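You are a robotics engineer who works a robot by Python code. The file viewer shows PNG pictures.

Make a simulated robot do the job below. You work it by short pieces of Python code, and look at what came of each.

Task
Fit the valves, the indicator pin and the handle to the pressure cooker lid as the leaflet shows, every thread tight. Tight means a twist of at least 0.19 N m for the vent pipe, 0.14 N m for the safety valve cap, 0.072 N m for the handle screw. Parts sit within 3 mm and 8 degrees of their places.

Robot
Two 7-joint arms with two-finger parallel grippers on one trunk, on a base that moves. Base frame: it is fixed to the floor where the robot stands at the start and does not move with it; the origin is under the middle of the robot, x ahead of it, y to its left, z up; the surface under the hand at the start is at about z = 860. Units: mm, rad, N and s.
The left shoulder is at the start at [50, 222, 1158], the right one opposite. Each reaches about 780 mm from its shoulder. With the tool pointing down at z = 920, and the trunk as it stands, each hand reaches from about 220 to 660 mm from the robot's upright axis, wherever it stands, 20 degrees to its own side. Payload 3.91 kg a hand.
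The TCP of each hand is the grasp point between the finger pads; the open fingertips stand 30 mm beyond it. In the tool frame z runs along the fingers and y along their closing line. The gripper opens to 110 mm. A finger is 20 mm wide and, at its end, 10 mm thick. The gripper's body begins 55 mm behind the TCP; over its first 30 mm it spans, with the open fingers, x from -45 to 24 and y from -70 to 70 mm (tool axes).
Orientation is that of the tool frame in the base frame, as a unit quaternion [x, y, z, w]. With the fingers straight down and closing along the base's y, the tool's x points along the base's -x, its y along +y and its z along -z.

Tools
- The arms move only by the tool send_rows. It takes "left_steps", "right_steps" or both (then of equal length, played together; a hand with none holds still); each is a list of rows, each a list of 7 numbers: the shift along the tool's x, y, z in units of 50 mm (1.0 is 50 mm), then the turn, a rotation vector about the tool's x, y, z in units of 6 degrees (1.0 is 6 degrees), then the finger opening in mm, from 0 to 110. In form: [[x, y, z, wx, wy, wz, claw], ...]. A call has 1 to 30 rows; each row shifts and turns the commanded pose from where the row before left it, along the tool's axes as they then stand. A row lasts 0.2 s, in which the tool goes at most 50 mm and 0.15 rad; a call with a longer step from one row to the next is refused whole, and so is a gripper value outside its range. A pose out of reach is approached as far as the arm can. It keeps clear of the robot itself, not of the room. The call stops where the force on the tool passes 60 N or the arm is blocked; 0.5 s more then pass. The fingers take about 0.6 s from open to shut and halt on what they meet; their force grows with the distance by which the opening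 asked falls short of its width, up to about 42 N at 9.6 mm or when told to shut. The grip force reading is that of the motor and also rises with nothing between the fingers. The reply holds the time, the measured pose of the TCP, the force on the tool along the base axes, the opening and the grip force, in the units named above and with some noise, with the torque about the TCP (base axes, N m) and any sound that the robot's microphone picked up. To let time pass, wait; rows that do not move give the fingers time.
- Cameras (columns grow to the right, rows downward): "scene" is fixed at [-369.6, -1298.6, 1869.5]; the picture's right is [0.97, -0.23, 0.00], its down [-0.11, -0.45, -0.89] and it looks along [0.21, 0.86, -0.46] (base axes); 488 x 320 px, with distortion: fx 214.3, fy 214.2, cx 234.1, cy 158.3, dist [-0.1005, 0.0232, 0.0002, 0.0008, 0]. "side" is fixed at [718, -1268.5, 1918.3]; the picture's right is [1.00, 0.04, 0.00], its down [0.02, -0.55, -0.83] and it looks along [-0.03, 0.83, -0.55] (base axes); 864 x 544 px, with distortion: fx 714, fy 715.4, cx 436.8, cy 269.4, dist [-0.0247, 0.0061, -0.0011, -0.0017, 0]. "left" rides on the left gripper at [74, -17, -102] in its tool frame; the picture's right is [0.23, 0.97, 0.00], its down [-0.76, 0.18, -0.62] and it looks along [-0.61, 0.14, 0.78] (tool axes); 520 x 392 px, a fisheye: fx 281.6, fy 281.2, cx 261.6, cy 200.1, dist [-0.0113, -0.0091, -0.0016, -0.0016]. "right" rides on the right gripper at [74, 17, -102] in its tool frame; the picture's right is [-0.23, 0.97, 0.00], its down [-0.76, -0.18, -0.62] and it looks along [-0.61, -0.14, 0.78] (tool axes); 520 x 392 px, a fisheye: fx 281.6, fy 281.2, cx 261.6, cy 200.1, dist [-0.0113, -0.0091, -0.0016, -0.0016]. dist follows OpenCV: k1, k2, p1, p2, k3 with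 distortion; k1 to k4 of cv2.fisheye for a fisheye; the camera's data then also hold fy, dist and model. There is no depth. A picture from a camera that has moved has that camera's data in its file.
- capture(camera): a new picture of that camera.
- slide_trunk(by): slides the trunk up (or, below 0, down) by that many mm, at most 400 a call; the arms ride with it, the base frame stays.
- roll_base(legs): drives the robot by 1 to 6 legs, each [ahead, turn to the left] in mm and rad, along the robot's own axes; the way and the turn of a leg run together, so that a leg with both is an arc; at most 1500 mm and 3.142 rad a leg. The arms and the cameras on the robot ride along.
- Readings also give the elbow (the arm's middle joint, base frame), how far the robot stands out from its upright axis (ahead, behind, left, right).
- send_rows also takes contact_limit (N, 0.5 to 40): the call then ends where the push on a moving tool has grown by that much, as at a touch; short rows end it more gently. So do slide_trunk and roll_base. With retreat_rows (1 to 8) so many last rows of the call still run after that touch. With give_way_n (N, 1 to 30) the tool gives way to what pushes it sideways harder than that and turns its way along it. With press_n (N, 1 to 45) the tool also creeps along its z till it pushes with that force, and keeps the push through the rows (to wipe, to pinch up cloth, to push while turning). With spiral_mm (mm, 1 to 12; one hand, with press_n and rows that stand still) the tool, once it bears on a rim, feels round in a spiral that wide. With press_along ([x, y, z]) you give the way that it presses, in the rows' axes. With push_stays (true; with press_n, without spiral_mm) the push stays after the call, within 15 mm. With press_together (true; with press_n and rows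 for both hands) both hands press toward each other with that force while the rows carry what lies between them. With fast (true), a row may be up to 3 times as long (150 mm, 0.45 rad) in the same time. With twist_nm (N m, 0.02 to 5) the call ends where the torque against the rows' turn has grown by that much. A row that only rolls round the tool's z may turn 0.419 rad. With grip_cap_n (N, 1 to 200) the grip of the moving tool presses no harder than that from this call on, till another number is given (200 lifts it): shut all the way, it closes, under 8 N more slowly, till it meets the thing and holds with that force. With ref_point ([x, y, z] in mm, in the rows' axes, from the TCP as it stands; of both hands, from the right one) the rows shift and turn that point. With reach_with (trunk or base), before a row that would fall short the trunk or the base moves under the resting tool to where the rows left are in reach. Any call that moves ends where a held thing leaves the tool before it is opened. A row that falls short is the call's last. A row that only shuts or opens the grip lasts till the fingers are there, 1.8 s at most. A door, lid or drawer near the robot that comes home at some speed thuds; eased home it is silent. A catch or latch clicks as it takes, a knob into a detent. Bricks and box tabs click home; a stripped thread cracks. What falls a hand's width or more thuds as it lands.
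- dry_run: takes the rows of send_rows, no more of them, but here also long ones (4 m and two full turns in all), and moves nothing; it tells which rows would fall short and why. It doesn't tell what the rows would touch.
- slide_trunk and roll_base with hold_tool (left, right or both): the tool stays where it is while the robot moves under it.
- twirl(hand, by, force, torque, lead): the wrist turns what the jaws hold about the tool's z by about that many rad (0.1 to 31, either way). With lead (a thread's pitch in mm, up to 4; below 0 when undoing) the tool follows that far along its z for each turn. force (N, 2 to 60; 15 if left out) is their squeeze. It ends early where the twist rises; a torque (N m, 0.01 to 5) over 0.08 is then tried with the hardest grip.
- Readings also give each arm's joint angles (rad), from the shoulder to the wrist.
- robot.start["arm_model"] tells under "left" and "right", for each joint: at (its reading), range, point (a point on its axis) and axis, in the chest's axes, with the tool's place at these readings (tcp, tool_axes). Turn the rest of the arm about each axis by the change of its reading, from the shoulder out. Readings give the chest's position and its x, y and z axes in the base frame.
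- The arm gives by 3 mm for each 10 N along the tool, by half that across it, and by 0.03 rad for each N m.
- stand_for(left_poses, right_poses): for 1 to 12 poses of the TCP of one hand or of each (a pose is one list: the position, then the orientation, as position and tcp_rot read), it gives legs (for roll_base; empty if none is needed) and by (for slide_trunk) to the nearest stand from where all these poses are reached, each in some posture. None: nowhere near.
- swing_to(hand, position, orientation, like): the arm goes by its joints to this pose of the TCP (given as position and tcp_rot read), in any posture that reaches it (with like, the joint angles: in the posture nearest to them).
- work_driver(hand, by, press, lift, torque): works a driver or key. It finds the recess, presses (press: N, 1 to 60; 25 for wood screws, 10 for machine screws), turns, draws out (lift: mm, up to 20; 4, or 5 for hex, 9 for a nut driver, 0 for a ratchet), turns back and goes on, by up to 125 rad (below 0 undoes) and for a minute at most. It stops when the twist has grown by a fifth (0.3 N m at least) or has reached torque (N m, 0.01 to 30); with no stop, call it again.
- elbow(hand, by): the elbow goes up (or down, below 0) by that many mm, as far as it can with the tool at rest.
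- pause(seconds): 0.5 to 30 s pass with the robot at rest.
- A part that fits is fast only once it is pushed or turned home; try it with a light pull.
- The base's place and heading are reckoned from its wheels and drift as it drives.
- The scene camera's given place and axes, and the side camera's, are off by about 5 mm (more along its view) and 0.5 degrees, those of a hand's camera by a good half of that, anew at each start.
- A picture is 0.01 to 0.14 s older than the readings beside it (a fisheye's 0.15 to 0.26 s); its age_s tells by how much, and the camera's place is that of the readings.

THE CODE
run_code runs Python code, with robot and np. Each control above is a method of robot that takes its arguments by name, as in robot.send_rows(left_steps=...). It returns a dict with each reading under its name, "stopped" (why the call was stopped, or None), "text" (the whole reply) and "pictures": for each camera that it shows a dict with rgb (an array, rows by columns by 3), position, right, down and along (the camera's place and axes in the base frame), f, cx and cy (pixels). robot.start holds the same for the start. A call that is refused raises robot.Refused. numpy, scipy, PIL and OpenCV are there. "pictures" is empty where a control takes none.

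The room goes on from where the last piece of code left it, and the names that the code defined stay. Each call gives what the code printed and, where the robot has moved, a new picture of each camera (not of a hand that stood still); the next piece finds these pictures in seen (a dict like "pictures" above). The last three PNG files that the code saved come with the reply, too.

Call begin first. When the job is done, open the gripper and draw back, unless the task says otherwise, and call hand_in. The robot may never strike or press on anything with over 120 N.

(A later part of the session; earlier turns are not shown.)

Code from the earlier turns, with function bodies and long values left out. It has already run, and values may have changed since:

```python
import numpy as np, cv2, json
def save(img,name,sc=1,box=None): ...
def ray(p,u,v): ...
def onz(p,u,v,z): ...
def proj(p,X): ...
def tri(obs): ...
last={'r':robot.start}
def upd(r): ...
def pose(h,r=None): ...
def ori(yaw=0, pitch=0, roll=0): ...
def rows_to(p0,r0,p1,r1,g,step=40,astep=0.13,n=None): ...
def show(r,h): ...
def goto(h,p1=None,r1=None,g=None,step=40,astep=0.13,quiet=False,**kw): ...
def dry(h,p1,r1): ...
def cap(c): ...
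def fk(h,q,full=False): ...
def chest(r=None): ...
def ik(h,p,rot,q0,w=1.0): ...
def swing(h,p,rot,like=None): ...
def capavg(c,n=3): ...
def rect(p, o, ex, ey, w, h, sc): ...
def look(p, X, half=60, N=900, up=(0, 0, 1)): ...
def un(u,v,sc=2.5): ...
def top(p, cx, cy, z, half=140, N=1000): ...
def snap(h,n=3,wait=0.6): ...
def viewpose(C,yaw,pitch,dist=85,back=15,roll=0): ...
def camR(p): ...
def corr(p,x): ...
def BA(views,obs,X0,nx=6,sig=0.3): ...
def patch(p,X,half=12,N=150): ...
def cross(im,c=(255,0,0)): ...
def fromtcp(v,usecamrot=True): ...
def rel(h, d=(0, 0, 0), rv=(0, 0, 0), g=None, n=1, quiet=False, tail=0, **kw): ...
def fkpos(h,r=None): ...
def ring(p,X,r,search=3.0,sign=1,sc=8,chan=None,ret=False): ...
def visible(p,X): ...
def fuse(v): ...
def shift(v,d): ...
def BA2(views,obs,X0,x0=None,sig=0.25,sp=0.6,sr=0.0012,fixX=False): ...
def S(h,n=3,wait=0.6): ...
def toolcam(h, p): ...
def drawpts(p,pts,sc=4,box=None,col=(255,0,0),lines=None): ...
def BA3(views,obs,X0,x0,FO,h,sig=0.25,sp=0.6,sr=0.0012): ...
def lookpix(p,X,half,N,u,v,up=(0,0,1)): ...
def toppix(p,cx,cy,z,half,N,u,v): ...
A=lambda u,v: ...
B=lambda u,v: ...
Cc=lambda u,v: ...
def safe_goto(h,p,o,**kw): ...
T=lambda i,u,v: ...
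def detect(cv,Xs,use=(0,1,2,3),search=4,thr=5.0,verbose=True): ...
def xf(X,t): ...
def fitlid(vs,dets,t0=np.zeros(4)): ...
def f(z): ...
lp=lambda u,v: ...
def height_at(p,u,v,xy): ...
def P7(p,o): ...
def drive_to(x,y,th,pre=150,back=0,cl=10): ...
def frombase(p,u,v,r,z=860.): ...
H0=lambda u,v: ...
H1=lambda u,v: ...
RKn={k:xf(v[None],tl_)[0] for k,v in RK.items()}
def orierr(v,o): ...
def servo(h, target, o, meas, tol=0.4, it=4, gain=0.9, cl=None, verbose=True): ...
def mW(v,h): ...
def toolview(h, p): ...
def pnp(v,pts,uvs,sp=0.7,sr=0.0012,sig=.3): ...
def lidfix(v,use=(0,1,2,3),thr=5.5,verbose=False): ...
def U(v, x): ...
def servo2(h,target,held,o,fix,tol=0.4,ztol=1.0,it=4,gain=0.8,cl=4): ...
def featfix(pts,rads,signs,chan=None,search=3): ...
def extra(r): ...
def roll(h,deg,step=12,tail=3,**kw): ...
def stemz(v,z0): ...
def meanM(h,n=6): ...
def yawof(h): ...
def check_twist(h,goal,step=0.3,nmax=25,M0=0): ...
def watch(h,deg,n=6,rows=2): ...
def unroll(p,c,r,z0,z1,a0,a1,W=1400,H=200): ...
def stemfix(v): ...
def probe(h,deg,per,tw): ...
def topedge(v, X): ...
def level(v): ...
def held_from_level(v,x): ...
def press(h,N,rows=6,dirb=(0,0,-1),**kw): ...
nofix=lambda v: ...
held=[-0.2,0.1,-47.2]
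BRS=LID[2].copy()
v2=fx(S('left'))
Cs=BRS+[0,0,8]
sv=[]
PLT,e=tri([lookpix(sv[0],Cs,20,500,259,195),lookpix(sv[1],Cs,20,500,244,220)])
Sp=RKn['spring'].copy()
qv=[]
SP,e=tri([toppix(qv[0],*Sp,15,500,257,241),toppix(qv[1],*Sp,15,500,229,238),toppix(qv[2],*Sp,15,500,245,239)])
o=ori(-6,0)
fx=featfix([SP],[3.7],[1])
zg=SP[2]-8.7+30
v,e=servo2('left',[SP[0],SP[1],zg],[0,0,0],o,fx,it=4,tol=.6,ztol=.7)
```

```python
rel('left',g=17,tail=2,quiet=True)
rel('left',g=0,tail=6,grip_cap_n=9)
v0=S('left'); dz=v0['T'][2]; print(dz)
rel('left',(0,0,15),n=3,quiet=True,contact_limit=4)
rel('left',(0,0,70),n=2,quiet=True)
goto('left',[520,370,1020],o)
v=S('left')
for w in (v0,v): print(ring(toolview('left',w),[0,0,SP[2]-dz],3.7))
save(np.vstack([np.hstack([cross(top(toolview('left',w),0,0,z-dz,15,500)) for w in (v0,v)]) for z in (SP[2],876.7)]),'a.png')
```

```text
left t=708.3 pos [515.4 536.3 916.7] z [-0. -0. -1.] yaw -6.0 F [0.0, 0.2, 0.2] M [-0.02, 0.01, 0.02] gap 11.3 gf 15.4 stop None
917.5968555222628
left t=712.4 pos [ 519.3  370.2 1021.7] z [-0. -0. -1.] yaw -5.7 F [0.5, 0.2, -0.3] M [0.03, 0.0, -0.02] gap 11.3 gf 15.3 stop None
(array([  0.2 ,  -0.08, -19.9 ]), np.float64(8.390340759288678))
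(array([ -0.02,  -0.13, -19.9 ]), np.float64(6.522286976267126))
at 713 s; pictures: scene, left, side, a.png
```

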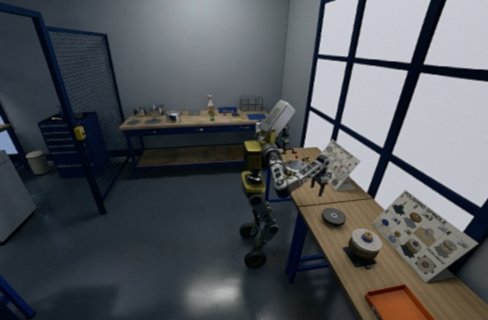

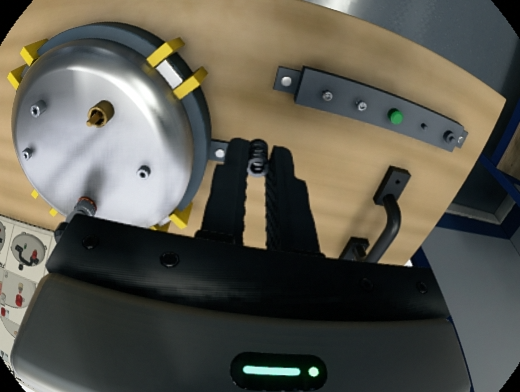

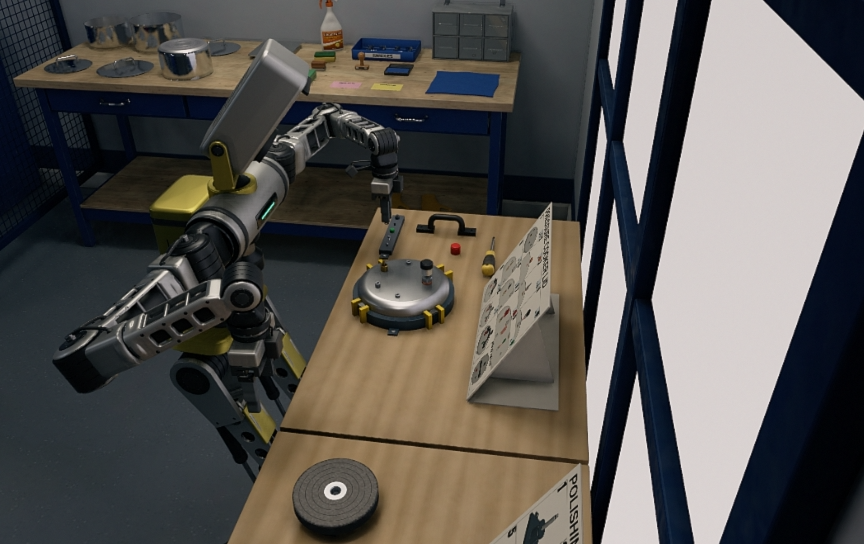

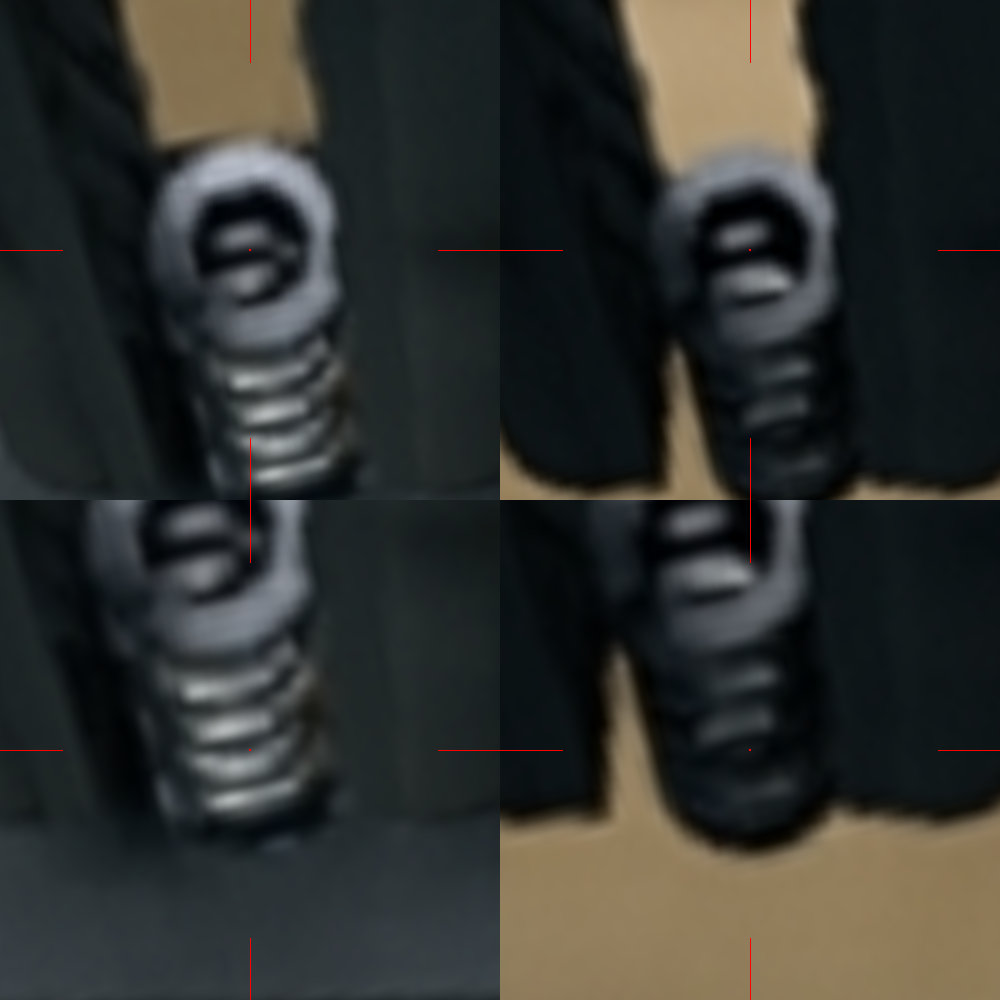

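```python
held=[0,-0.1,-40.9]; AIM=np.array([526.5,239.4,951.])
goto('left',AIM+[0,0,41+30],o,quiet=True)
fx=lambda v:lidfix(v,(0,1,3))
v,e=servo2('left',AIM+[0,0,10],held,o,fx,it=1); sA=v
v,e=servo2('left',AIM+[0,0,2.5],held,o,fx,it=6,tol=.45)
rel('left',(0,0,-10),n=8,contact_limit=2.5)
v2=fx(S('left')); print(BRS-(v2['T']+U(v2,held)),last['r']['left_mean force'])
save(np.hstack([cross(top(sA,*AIM,20,500)),cross(top(v,*AIM,20,500)),cross(top(v2,*AIM,20,500))]),'a.png')
```

```text
fix [1, 3] [-0.06 -1.02  0.27] res 0.15
  err [ -0.5    4.43 -21.81] ori [ 0.21  0.08 -0.19] F [0.17, 0.35, 0.42]
   fix [1, 3] [ 0.18 -0.2   0.19] res 0.07
  err [-0.33 -3.31 -0.25] ori [ 0.12  0.07 -0.11] F [-0.06, 0.08, 0.01]
   fix [1, 3] [ 0.04 -0.23  0.24] res 0.09
  err [-0.2  -3.22 -7.8 ] ori [ 0.12  0.08 -0.1 ] F [0.02, -0.04, 0.11]
   fix [1, 3] [-0.06  0.37 -0.11] res 0.11
  err [ 0.65 -0.95 -0.38] ori [ 0.08  0.14 -0.14] F [-0.39, 0.07, -0.54]
   fix [1, 3] [-0.18 -0.05 -0.2 ] res 0.07
  err [-0.4  -0.76 -0.23] ori [ 0.14  0.08 -0.13] F [-0.21, -0.26, -0.26]
   fix [1, 3] [ 0.33  0.24 -0.23] res 0.23
  err [-0.22 -0.3  -0.4 ] ori [ 0.14  0.08 -0.12] F [0.23, -0.16, -0.05]
left t=722.7 pos [526.1 239.1 983.6] z [ 0. -0. -1.] yaw -5.8 F [0.8, 0.0, -0.2] M [-0.02, -0.03, 0.0] gap 11.3 gf 15.7 stop None
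   fix [1, 3] [ 0.07 -0.49  0.52] res 0.13
[ 0.54  0.51 -7.34] [0.13, 0.03, 0.13]
at 723 s; pictures: scene, left, side, a.png
```

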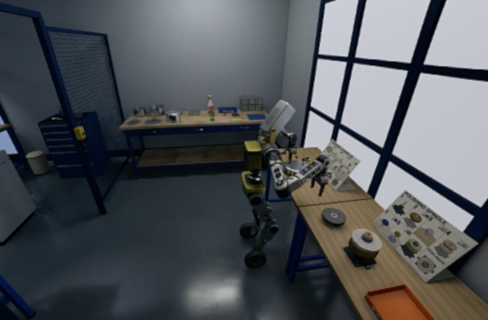

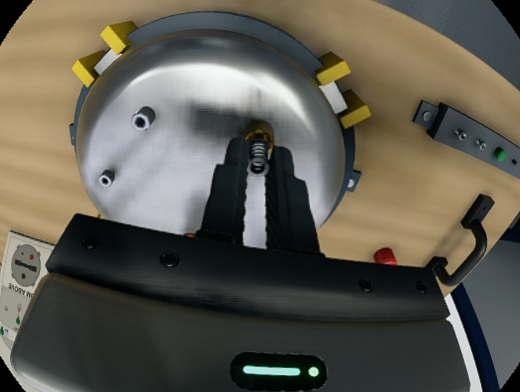

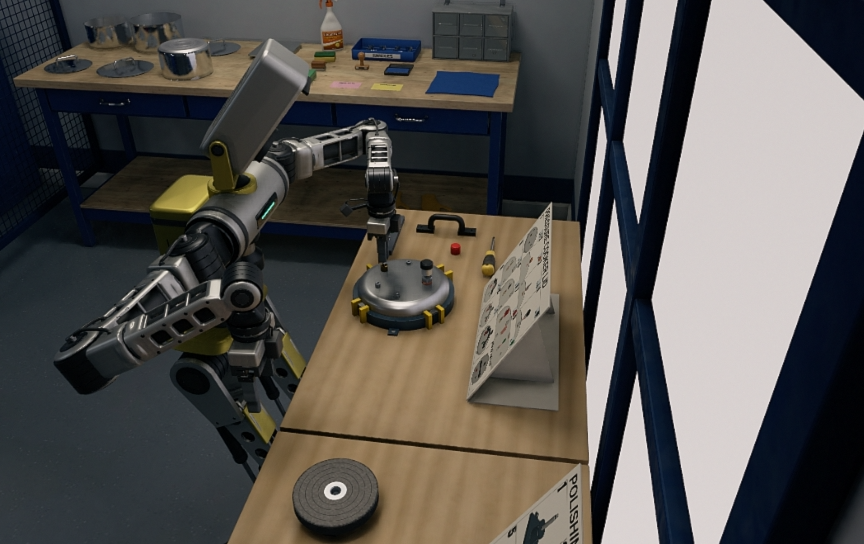

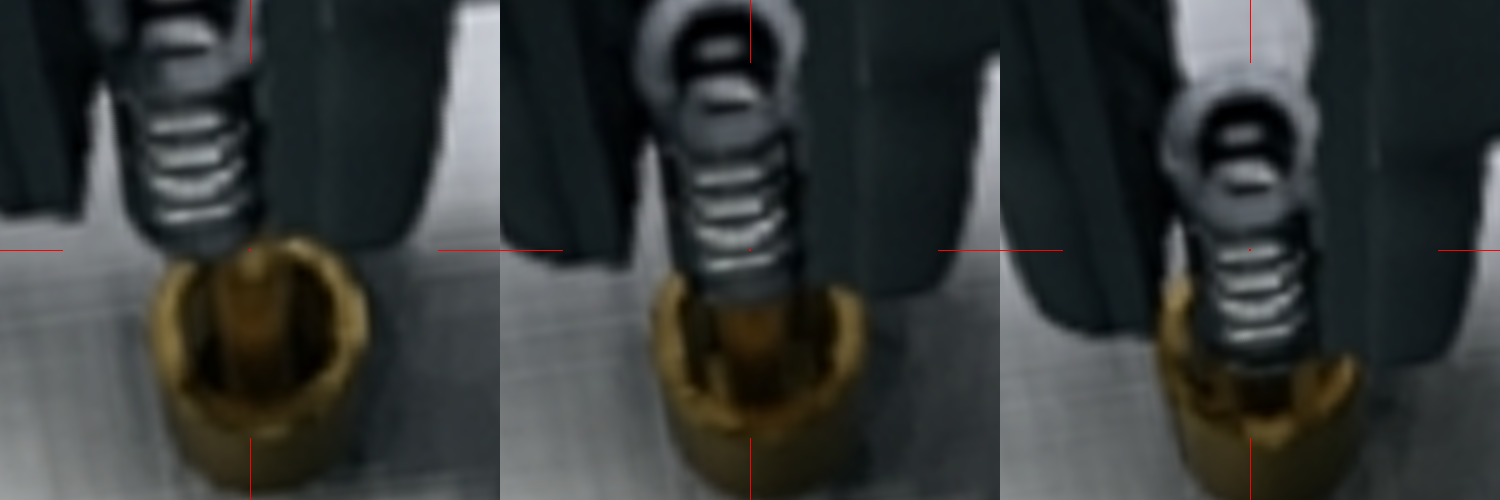

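```python
v,e=servo2('left',BRS+[0,0,2],held,o,fx,it=3,tol=.45,cl=3)
rel('left',(0,0,-15),n=12,contact_limit=2.5)
v2=fx(S('left')); print(BRS-(v2['T']+U(v2,held)),last['r']['left_mean force'])
save(np.hstack([cross(top(v,*BRS,20,500)),cross(top(v2,*BRS,20,500))]),'a.png')
```

```text
fix [1, 3] [ 0.24 -0.64  0.34] res 0.06
  err [ 0.32  0.66 -5.26] ori [ 0.15  0.16 -0.15] F [-0.07, -0.23, -0.16]
   fix [1, 3] [ 0.25 -0.46  0.26] res 0.08
  err [-0.88 -0.   -1.  ] ori [ 0.19  0.13 -0.17] F [-0.08, 0.04, 0.11]
   fix [1, 3] [-1.13 -0.19 -0.15] res 0.13
  err [ 0.53  0.31 -0.86] ori [ 0.12  0.1  -0.2 ] F [-0.19, -0.15, 0.21]
   fix [1, 3] [-0.11 -0.32  0.06] res 0.03
  err [0.68 0.37 0.15] ori [ 0.14  0.09 -0.15] F [0.32, 0.12, 0.25]
left t=728.9 pos [526.6 239.9 975.6] z [ 0. -0. -1.] yaw -5.8 F [0.4, -0.8, -0.4] M [-0.01, 0.0, 0.02] gap 11.3 gf 15.8 stop stopped in row 5 (left hand): the force on the tool changed by as much as was asked; the commanded pose now lies on the row's line, as far along as the tool got
   fix [1, 3] [ 0.18 -0.08  0.13] res 0.19
[0.71 0.22 0.38] [0.38, -0.01, -0.04]
at 729 s; pictures: scene, left, side, a.png
```

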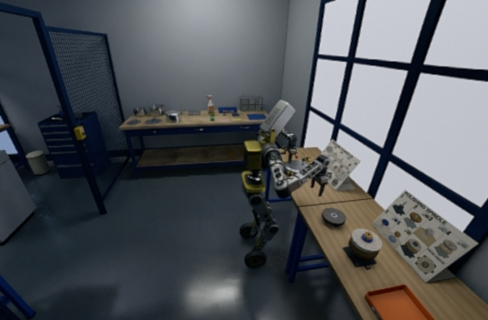

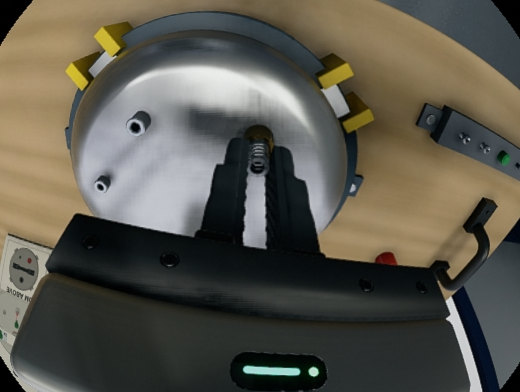

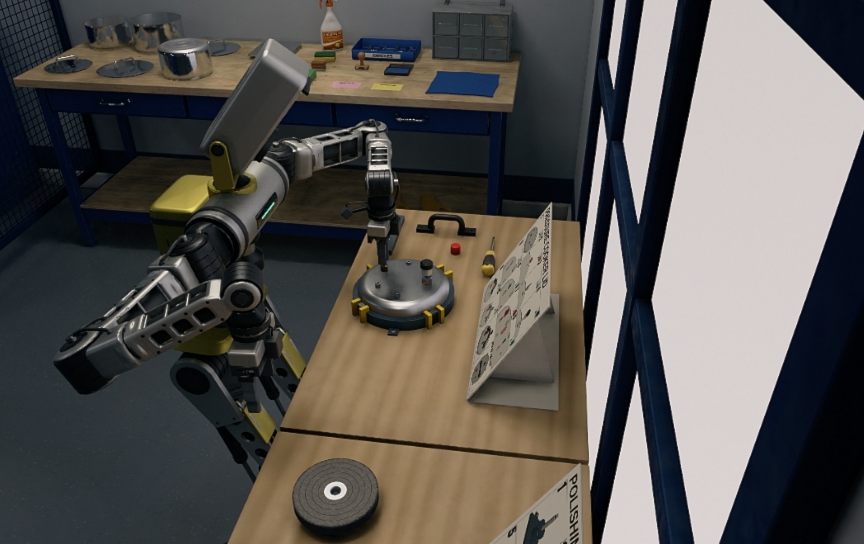

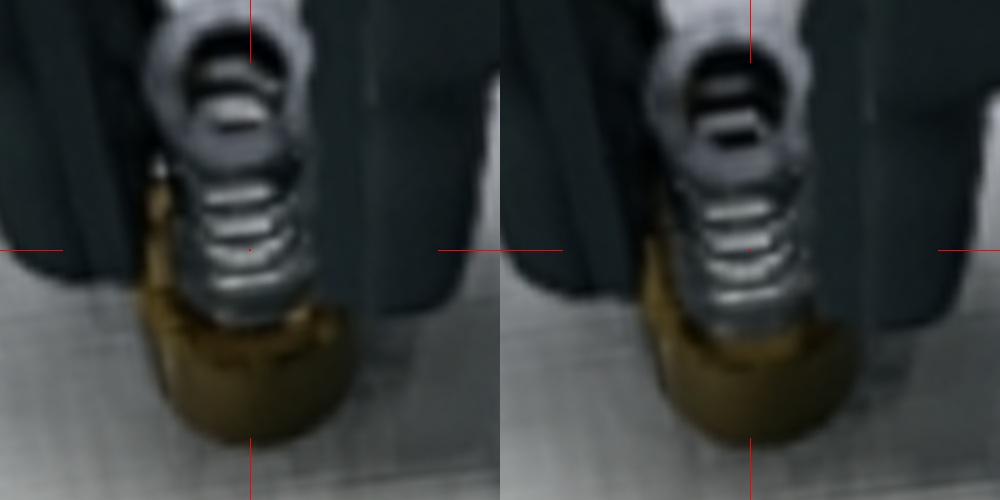

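```python
rel('left',(0.8,0.2,0.3),n=2,quiet=True)
v=fx(S('left')); print(BRS-(v['T']+U(v,held)),last['r']['left_mean force'])
rel('left',(0,0,-14),n=12,contact_limit=2.5)
v2=fx(S('left')); print(BRS-(v2['T']+U(v2,held)),last['r']['left_mean force'])
save(np.hstack([cross(top(v,*BRS,20,500)),cross(top(v2,*BRS,20,500))]),'a.png')
```

```text
fix [1, 3] [-0.21 -1.    0.41] res 0.12
[-0.59 -0.43  0.57] [0.13, 0.06, 0.41]
left t=733.1 pos [528.3 240.7 964.5] z [-0. -0. -1.] yaw -5.8 F [-0.5, -0.3, 0.7] M [0.03, 0.01, 0.02] gap 11.3 gf 15.5 stop stopped in row 10 (left hand): the force on the tool changed by as much as was asked; the commanded pose now lies on the row's line, as far along as the tool got
   fix [1, 3] [-0.51 -0.93  0.93] res 0.34
[-0.78 -0.3  10.42] [-1.45, -0.74, 0.07]
at 734 s; pictures: scene, left, side, a.png
```

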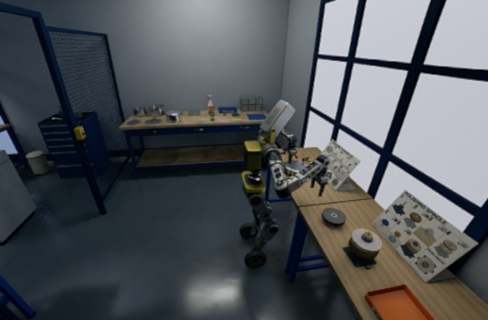

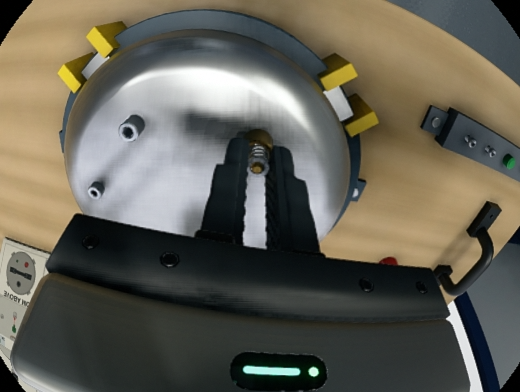

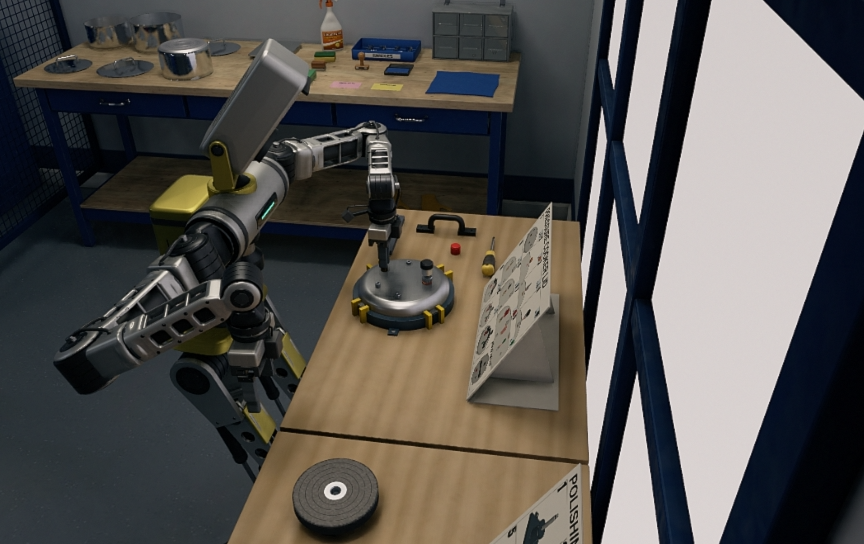

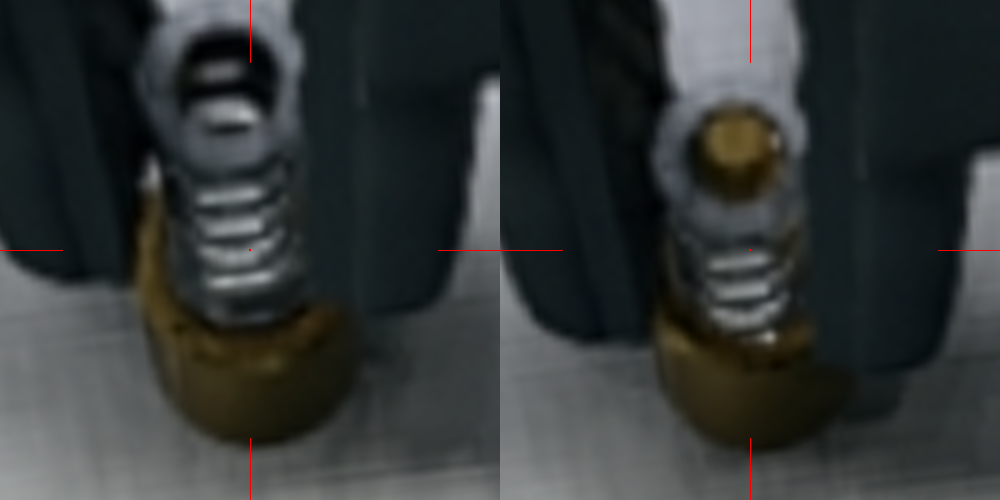

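```python
rel('left',(-0.3,-0.1,0),quiet=True)
rel('left',g=17,tail=2,quiet=True); rel('left',g=30,tail=1,quiet=True)
rel('left',(0,0,32),n=3,quiet=True)
Cs=BRS+[0,0,8]; sv=[]
for yaw,pitch,d in [(-75,25,70),(-6,0,62)]:
    pp,o_=viewpose(Cs,yaw,pitch,d,0)
    if safe_goto('left',pp,o_,quiet=True,g=60): sv.append(lidfix(S('left'),(0,1,3)))
save(np.hstack([look(v,Cs,20,500) for v in sv]),'a.png')
goto('left',[620,380,1040],ori(-6,0),quiet=True)
Rc=np.array([703,424,885.]); qv=[]
for yaw,pitch,d in [(40,20,75),(-50,15,75),(-6,0,70)]:
    pp,o_=viewpose(Rc,yaw,pitch,d,0)
    if safe_goto('left',pp,o_,g=60,quiet=True): qv.append(S('left'))
save(np.vstack([np.hstack([cross(top(v,*Rc,25,500)) for v in qv]),np.hstack([look(v,Rc-[0,0,12],25,500) for v in qv])]),'b.png')
```

```text
fix [0, 3] [0.   0.36 0.13] res 0.51
   fix [0, 1, 3] [-0.34 -0.36  0.24] res 0.22
at 753 s; pictures: scene, left, side, a.png, b.png
```

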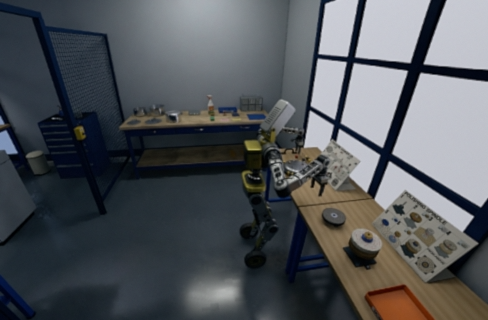

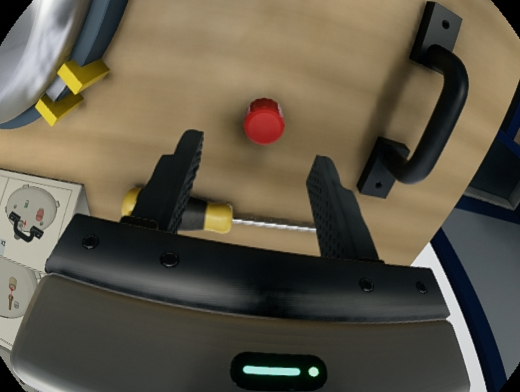

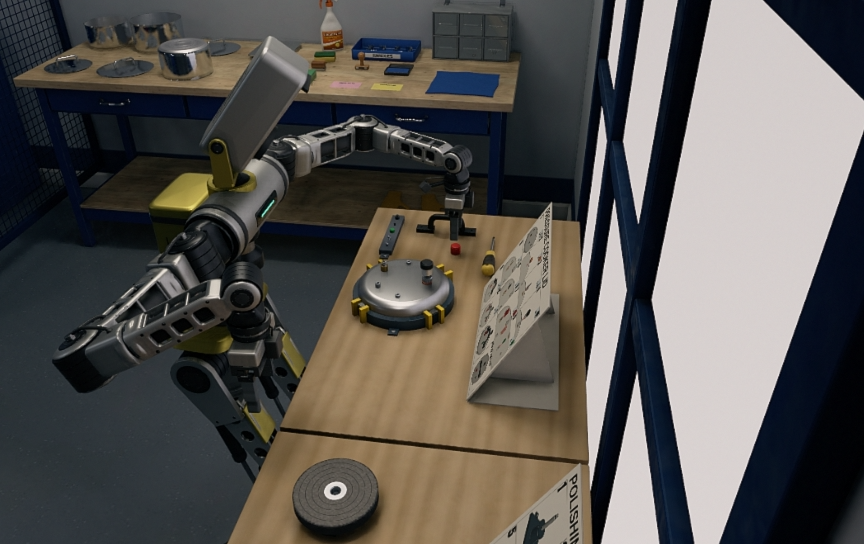

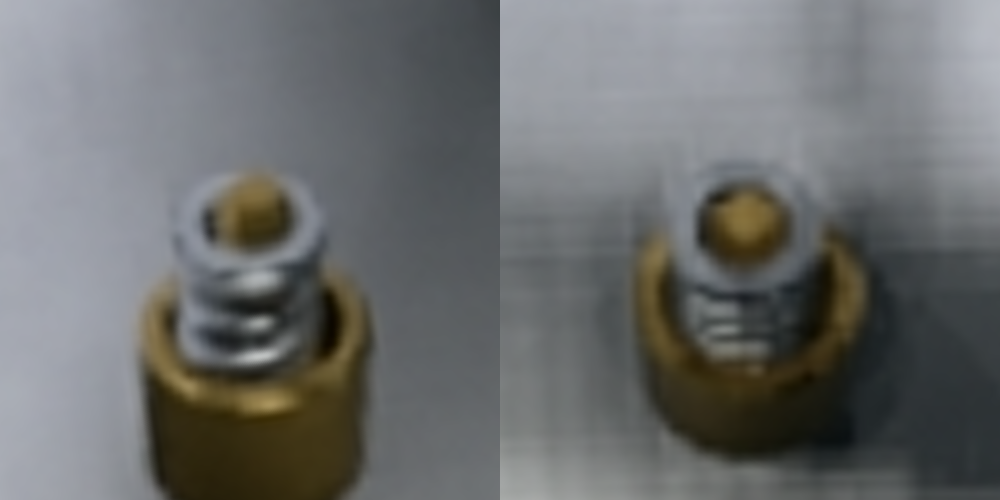

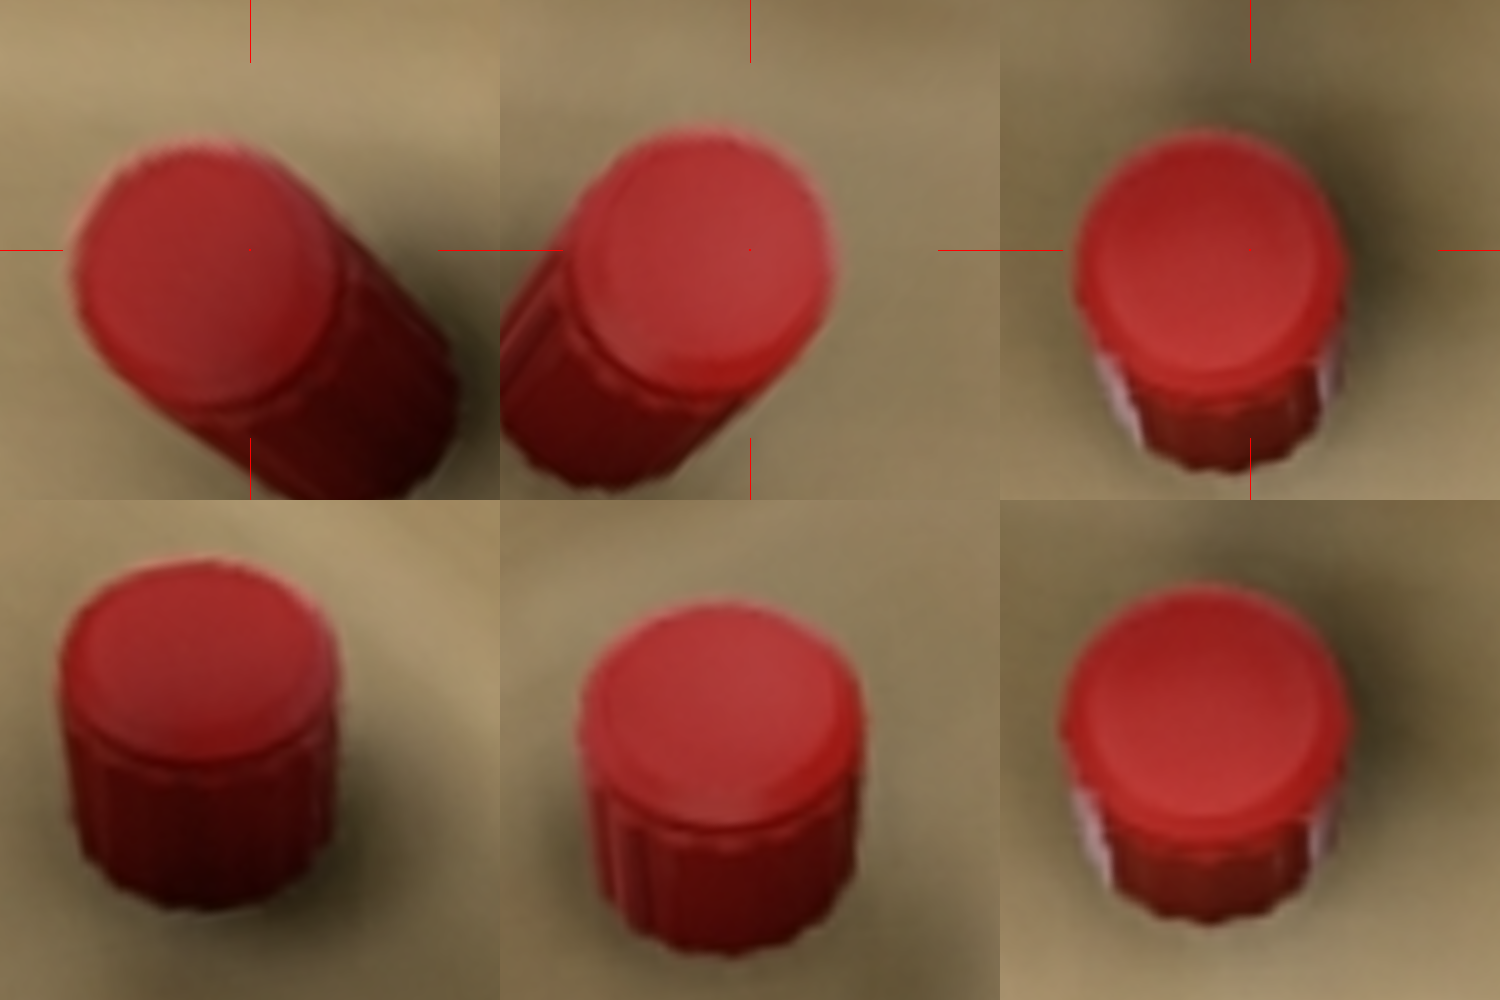

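```python
RC,e=tri([toppix(qv[0],*Rc,25,500,207,276),toppix(qv[1],*Rc,25,500,203,264),toppix(qv[2],*Rc,25,500,211,263)]); print(RC,e)
for v,u,w in [(qv[0],205,411),(qv[1],727-500,456),(qv[2],210,424)]:
    d=RC-v['position']; d[2]=0; d/=np.linalg.norm(d); print('bottom',height_at(*lookpix(v,Rc-[0,0,12],25,500,u,w),RC-13.5*d))
RED=[1,-1,0]
print([ring(v,RC,13.2,sign=-1,chan=RED)[0]-RC for v in qv])
o=ori(-6,0); fx=featfix([RC],[13.2],[-1],RED)
rel('left',g=44,tail=1,quiet=True)
v,e=servo2('left',[RC[0],RC[1],918],[0,0,0],o,fx,it=1)
v,e=servo2('left',[RC[0],RC[1],897],[0,0,0],o,fx,it=4,tol=.5,ztol=1)
save(cross(top(toolview('left',v),0,0,RC[2]-v['T'][2],20,500)),'a.png')
```

```text
[701.38 428.34 884.64] [0.77, 0.37, 0.61]
bottom [691.76 418.85 861.47]
bottom [691.53 437.58 862.45]
bottom [688.   426.55 861.73]
[array([-0.61,  0.5 ,  0.  ]), array([0.69, 0.17, 0.  ]), array([ 0.01, -0.23,  0.  ])]
   fix [0.06 0.2  0.04] sc 6.0
  err [ -0.66   4.04 -38.79] ori [ 0.05 -0.05 -0.02] F [0.0, -0.05, -0.37]
   fix [-1.04 -0.16 -0.48] sc 5.4
  err [-0.61  0.48  1.12] ori [ 0.07 -0.09 -0.03] F [-0.12, -0.46, -0.08]
   fix [-1.01 -0.09 -0.46] sc 5.3
  err [ -0.66   0.3  -20.11] ori [ 0.07 -0.08 -0.04] F [-0.03, -0.23, 0.08]
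   fix [ 0.38 -0.15  0.23] sc 4.6
  err [-0.06 -0.07  0.03] ori [ 0.04 -0.06 -0.07] F [0.18, 0.1, -0.1]
at 760 s; pictures: scene, left, side, a.png
```

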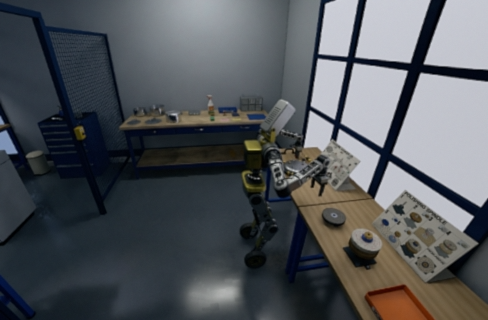

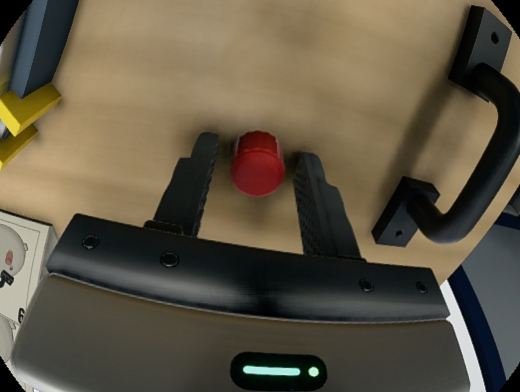

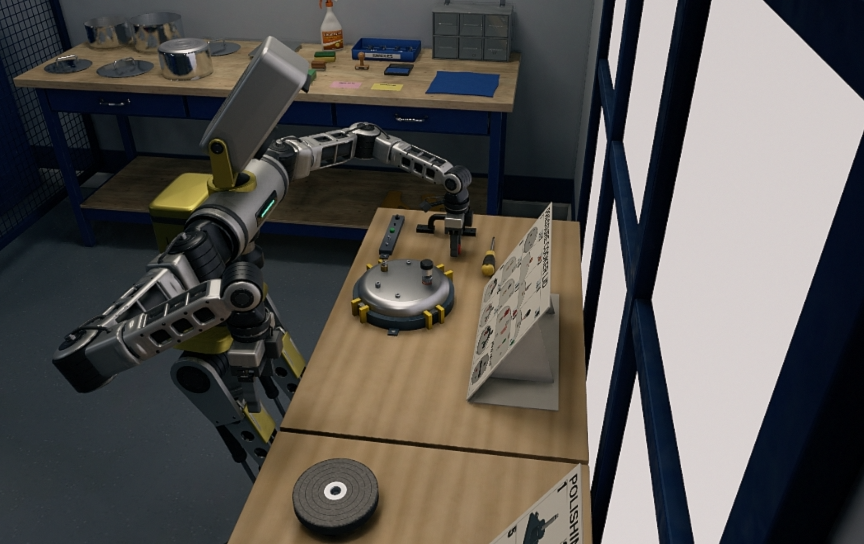

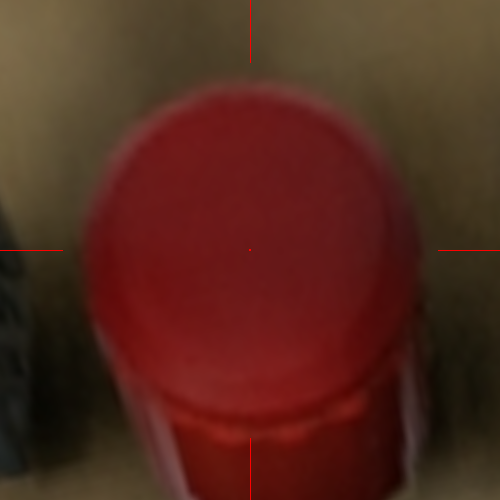

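```python
rel('left',g=32,tail=2,quiet=True)
rel('left',g=0,tail=5,grip_cap_n=22)
v0=S('left'); dz=v0['T'][2]; print(dz)
rel('left',(0,0,130),n=4,quiet=True)
v=S('left')
for w in (v0,v): print(ring(toolview('left',w),[0,0,RC[2]-dz],13.2,sign=-1,chan=RED))
Yc=ring(toolview('left',v),[0,0,RC[2]-897],13.2,sign=-1,chan=RED)[0]
held=[Yc[0],Yc[1],860.7-897]; print(held)
goto('left',BRS+[0,0,36+55],o,quiet=True)
fx=lambda v:lidfix(v,(0,1,3))
v,e=servo2('left',BRS+[0,0,20],held,o,fx,it=2,tol=1); sA=v
v,e=servo2('left',BRS+[0,0,2.5],held,o,fx,it=6,tol=.45,cl=3)
save(np.hstack([look(sA,BRS,25,600),look(v,BRS,25,600)]),'a.png')
```

```text
left t=762.5 pos [702.  428.2 896. ] z [-0. -0. -1.] yaw -6.0 F [0.2, 0.0, 0.7] M [0.02, -0.01, 0.0] gap 27.0 gf 20.1 stop None
896.8484108556704
(array([ -0.41,  -0.07, -12.2 ]), np.float64(4.247225356180622))
(array([ -2.59,  -0.29, -12.2 ]), np.float64(3.665014262259684))
[np.float64(-2.5011610596498373), np.float64(-0.242745126730456), -36.299999999999955]
   fix [1, 3] [-0.32 -1.78  0.14] res 0.12
  err [  0.54   5.31 -35.  ] ori [ 0.08 -0.1  -0.01] F [-0.36, -0.08, -0.01]
   fix [1, 3] [ 0.2  -1.27  0.56] res 0.15
  err [ 2.11 -3.78 -0.42] ori [ 0.12 -0.09 -0.  ] F [0.35, -0.04, -0.03]
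   fix [1, 3] [-0.15 -0.55  0.22] res 0.13
  err [0.69 0.42 0.22] ori [ 0.1  -0.13  0.04] F [0.08, 0.28, 0.1]
   fix [1, 3] [-0.18 -0.5   0.16] res 0.10
  err [  0.72   0.32 -17.22] ori [ 0.1  -0.14  0.04] F [-0.3, 0.07, -0.04]
   fix [1, 3] [-0.77 -0.   -0.09] res 0.30
  err [0.51 0.64 0.43] ori [0.1  0.25 0.  ] F [-0.16, 0.08, -0.94]
   fix [1, 3] [-0.6  -0.41  0.32] res 0.18
  err [-0.05 -0.83  0.35] ori [0.08 0.31 0.01] F [0.09, -0.08, 0.03]
   fix [1, 3] [-0.35  0.25  0.18] res 0.20
  err [-0.01 -0.81  0.5 ] ori [ 0.05 -0.31  0.03] F [-0.23, 0.12, 0.25]
   fix [1, 3] [-0.27 -0.62  0.32] res 0.11
  err [ 0.66 -0.15  0.95] ori [ 0.13  0.21 -0.09] F [-0.31, 0.17, -0.1]
   fix [1, 3] [ 0.08 -0.74  0.1 ] res 0.10
  err [ 0.26 -0.39 -1.44] ori [ 0.13  0.21 -0.09] F [-0.52, -0.18, -0.12]
   fix [1, 3] [-0.36 -0.61  0.23] res 0.24
  err [-0.65  0.21  0.84] ori [ 0.1   0.2  -0.01] F [0.38, -0.01, 0.02]
at 779 s; pictures: scene, left, side, a.png
```

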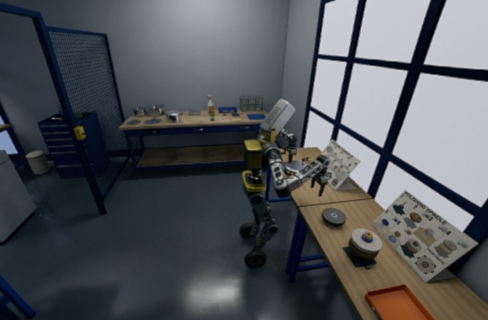

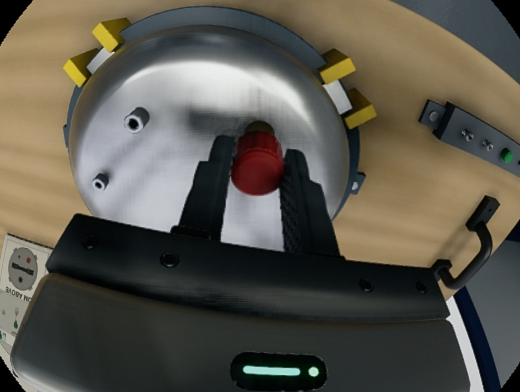

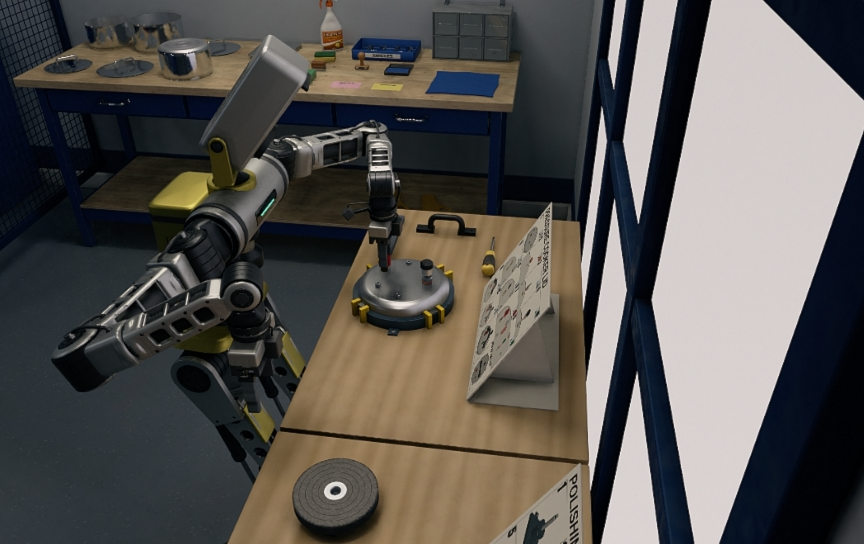

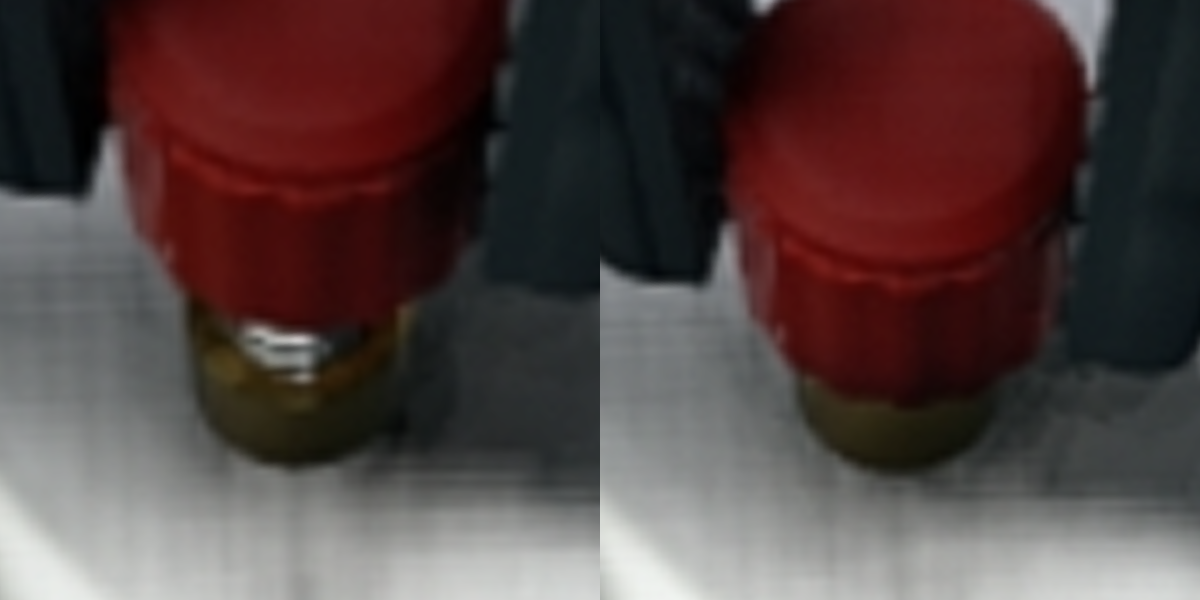

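```python
def circ(im,half,r,c=(0,0),col=(0,255,0)):
    im=im.copy(); N=im.shape[0]; s=N/(2*half)
    for t in np.linspace(0,2*np.pi,40,endpoint=False):
        cv2.circle(im,(int(round(N/2-.5+(-c[1]+r*np.cos(t))*s)),int(round(N/2-.5+(-c[0]+r*np.sin(t))*s))),1,col,-1)
    return im
save(np.vstack([np.hstack([circ(top(toolview('left',w),0,0,z,20,500),20,r_) for w in (v0,sA,v)]) for z,r_ in ((-12.3,13.2),(-36.3,14))]),'a.png')
```

```text
at 779 s; pictures: a.png
```

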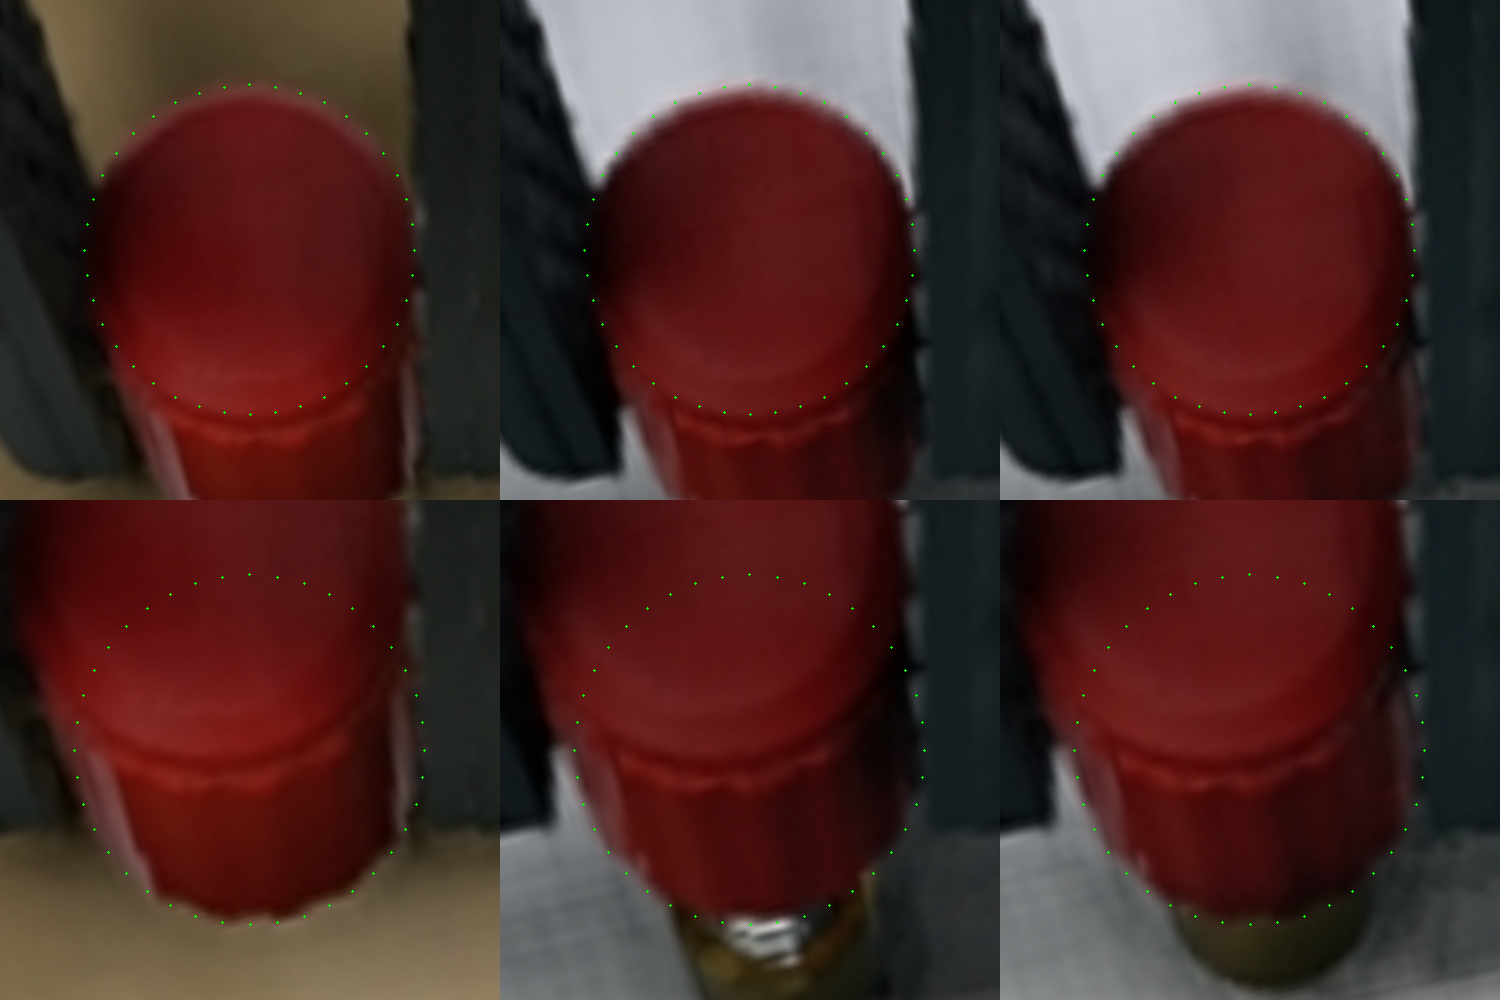

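```python
held=[-0.2,0,-36.3]
v,e=servo2('left',BRS+[0,0,2.0],held,o,fx,it=6,tol=.45,cl=3)
r=rel('left',(0,0,-9),n=9,contact_limit=3)
v2=fx(S('left')); print(BRS-(v2['T']+U(v2,held)),last['r']['left_mean force'])
save(np.hstack([look(v,BRS,25,600),look(v2,BRS,25,600)]),'a.png')
```

```text
fix [1, 3] [-0.39 -0.62  0.27] res 0.19
  err [-2.93  0.22  0.25] ori [ 0.1   0.2  -0.01] F [-0.22, -0.15, -0.27]
   fix [1, 3] [-0.15 -0.54  0.34] res 0.21
  err [-1.58 -0.25  0.12] ori [ 0.12  0.17 -0.09] F [0.1, 0.22, -0.19]
   fix [1, 3] [-0.52  0.33 -0.06] res 0.16
  err [ 0.1   0.02 -0.15] ori [ 0.09  0.18 -0.02] F [-0.01, 0.09, -0.22]
left t=783.7 pos [527.7 240.4 970.6] z [ 0. -0. -1.] yaw -6.0 F [-0.1, -1.0, 0.2] M [0.02, -0.02, 0.01] gap 27.0 gf 19.9 stop stopped in row 5 (left hand): the force on the tool changed by as much as was asked; the commanded pose now lies on the row's line, as far along as the tool got
   fix [1, 3] [-0.82 -1.25  0.02] res 0.09
[ 0.62 -0.3   0.37] [0.0, -0.42, -0.1]
at 784 s; pictures: scene, left, side, a.png
```

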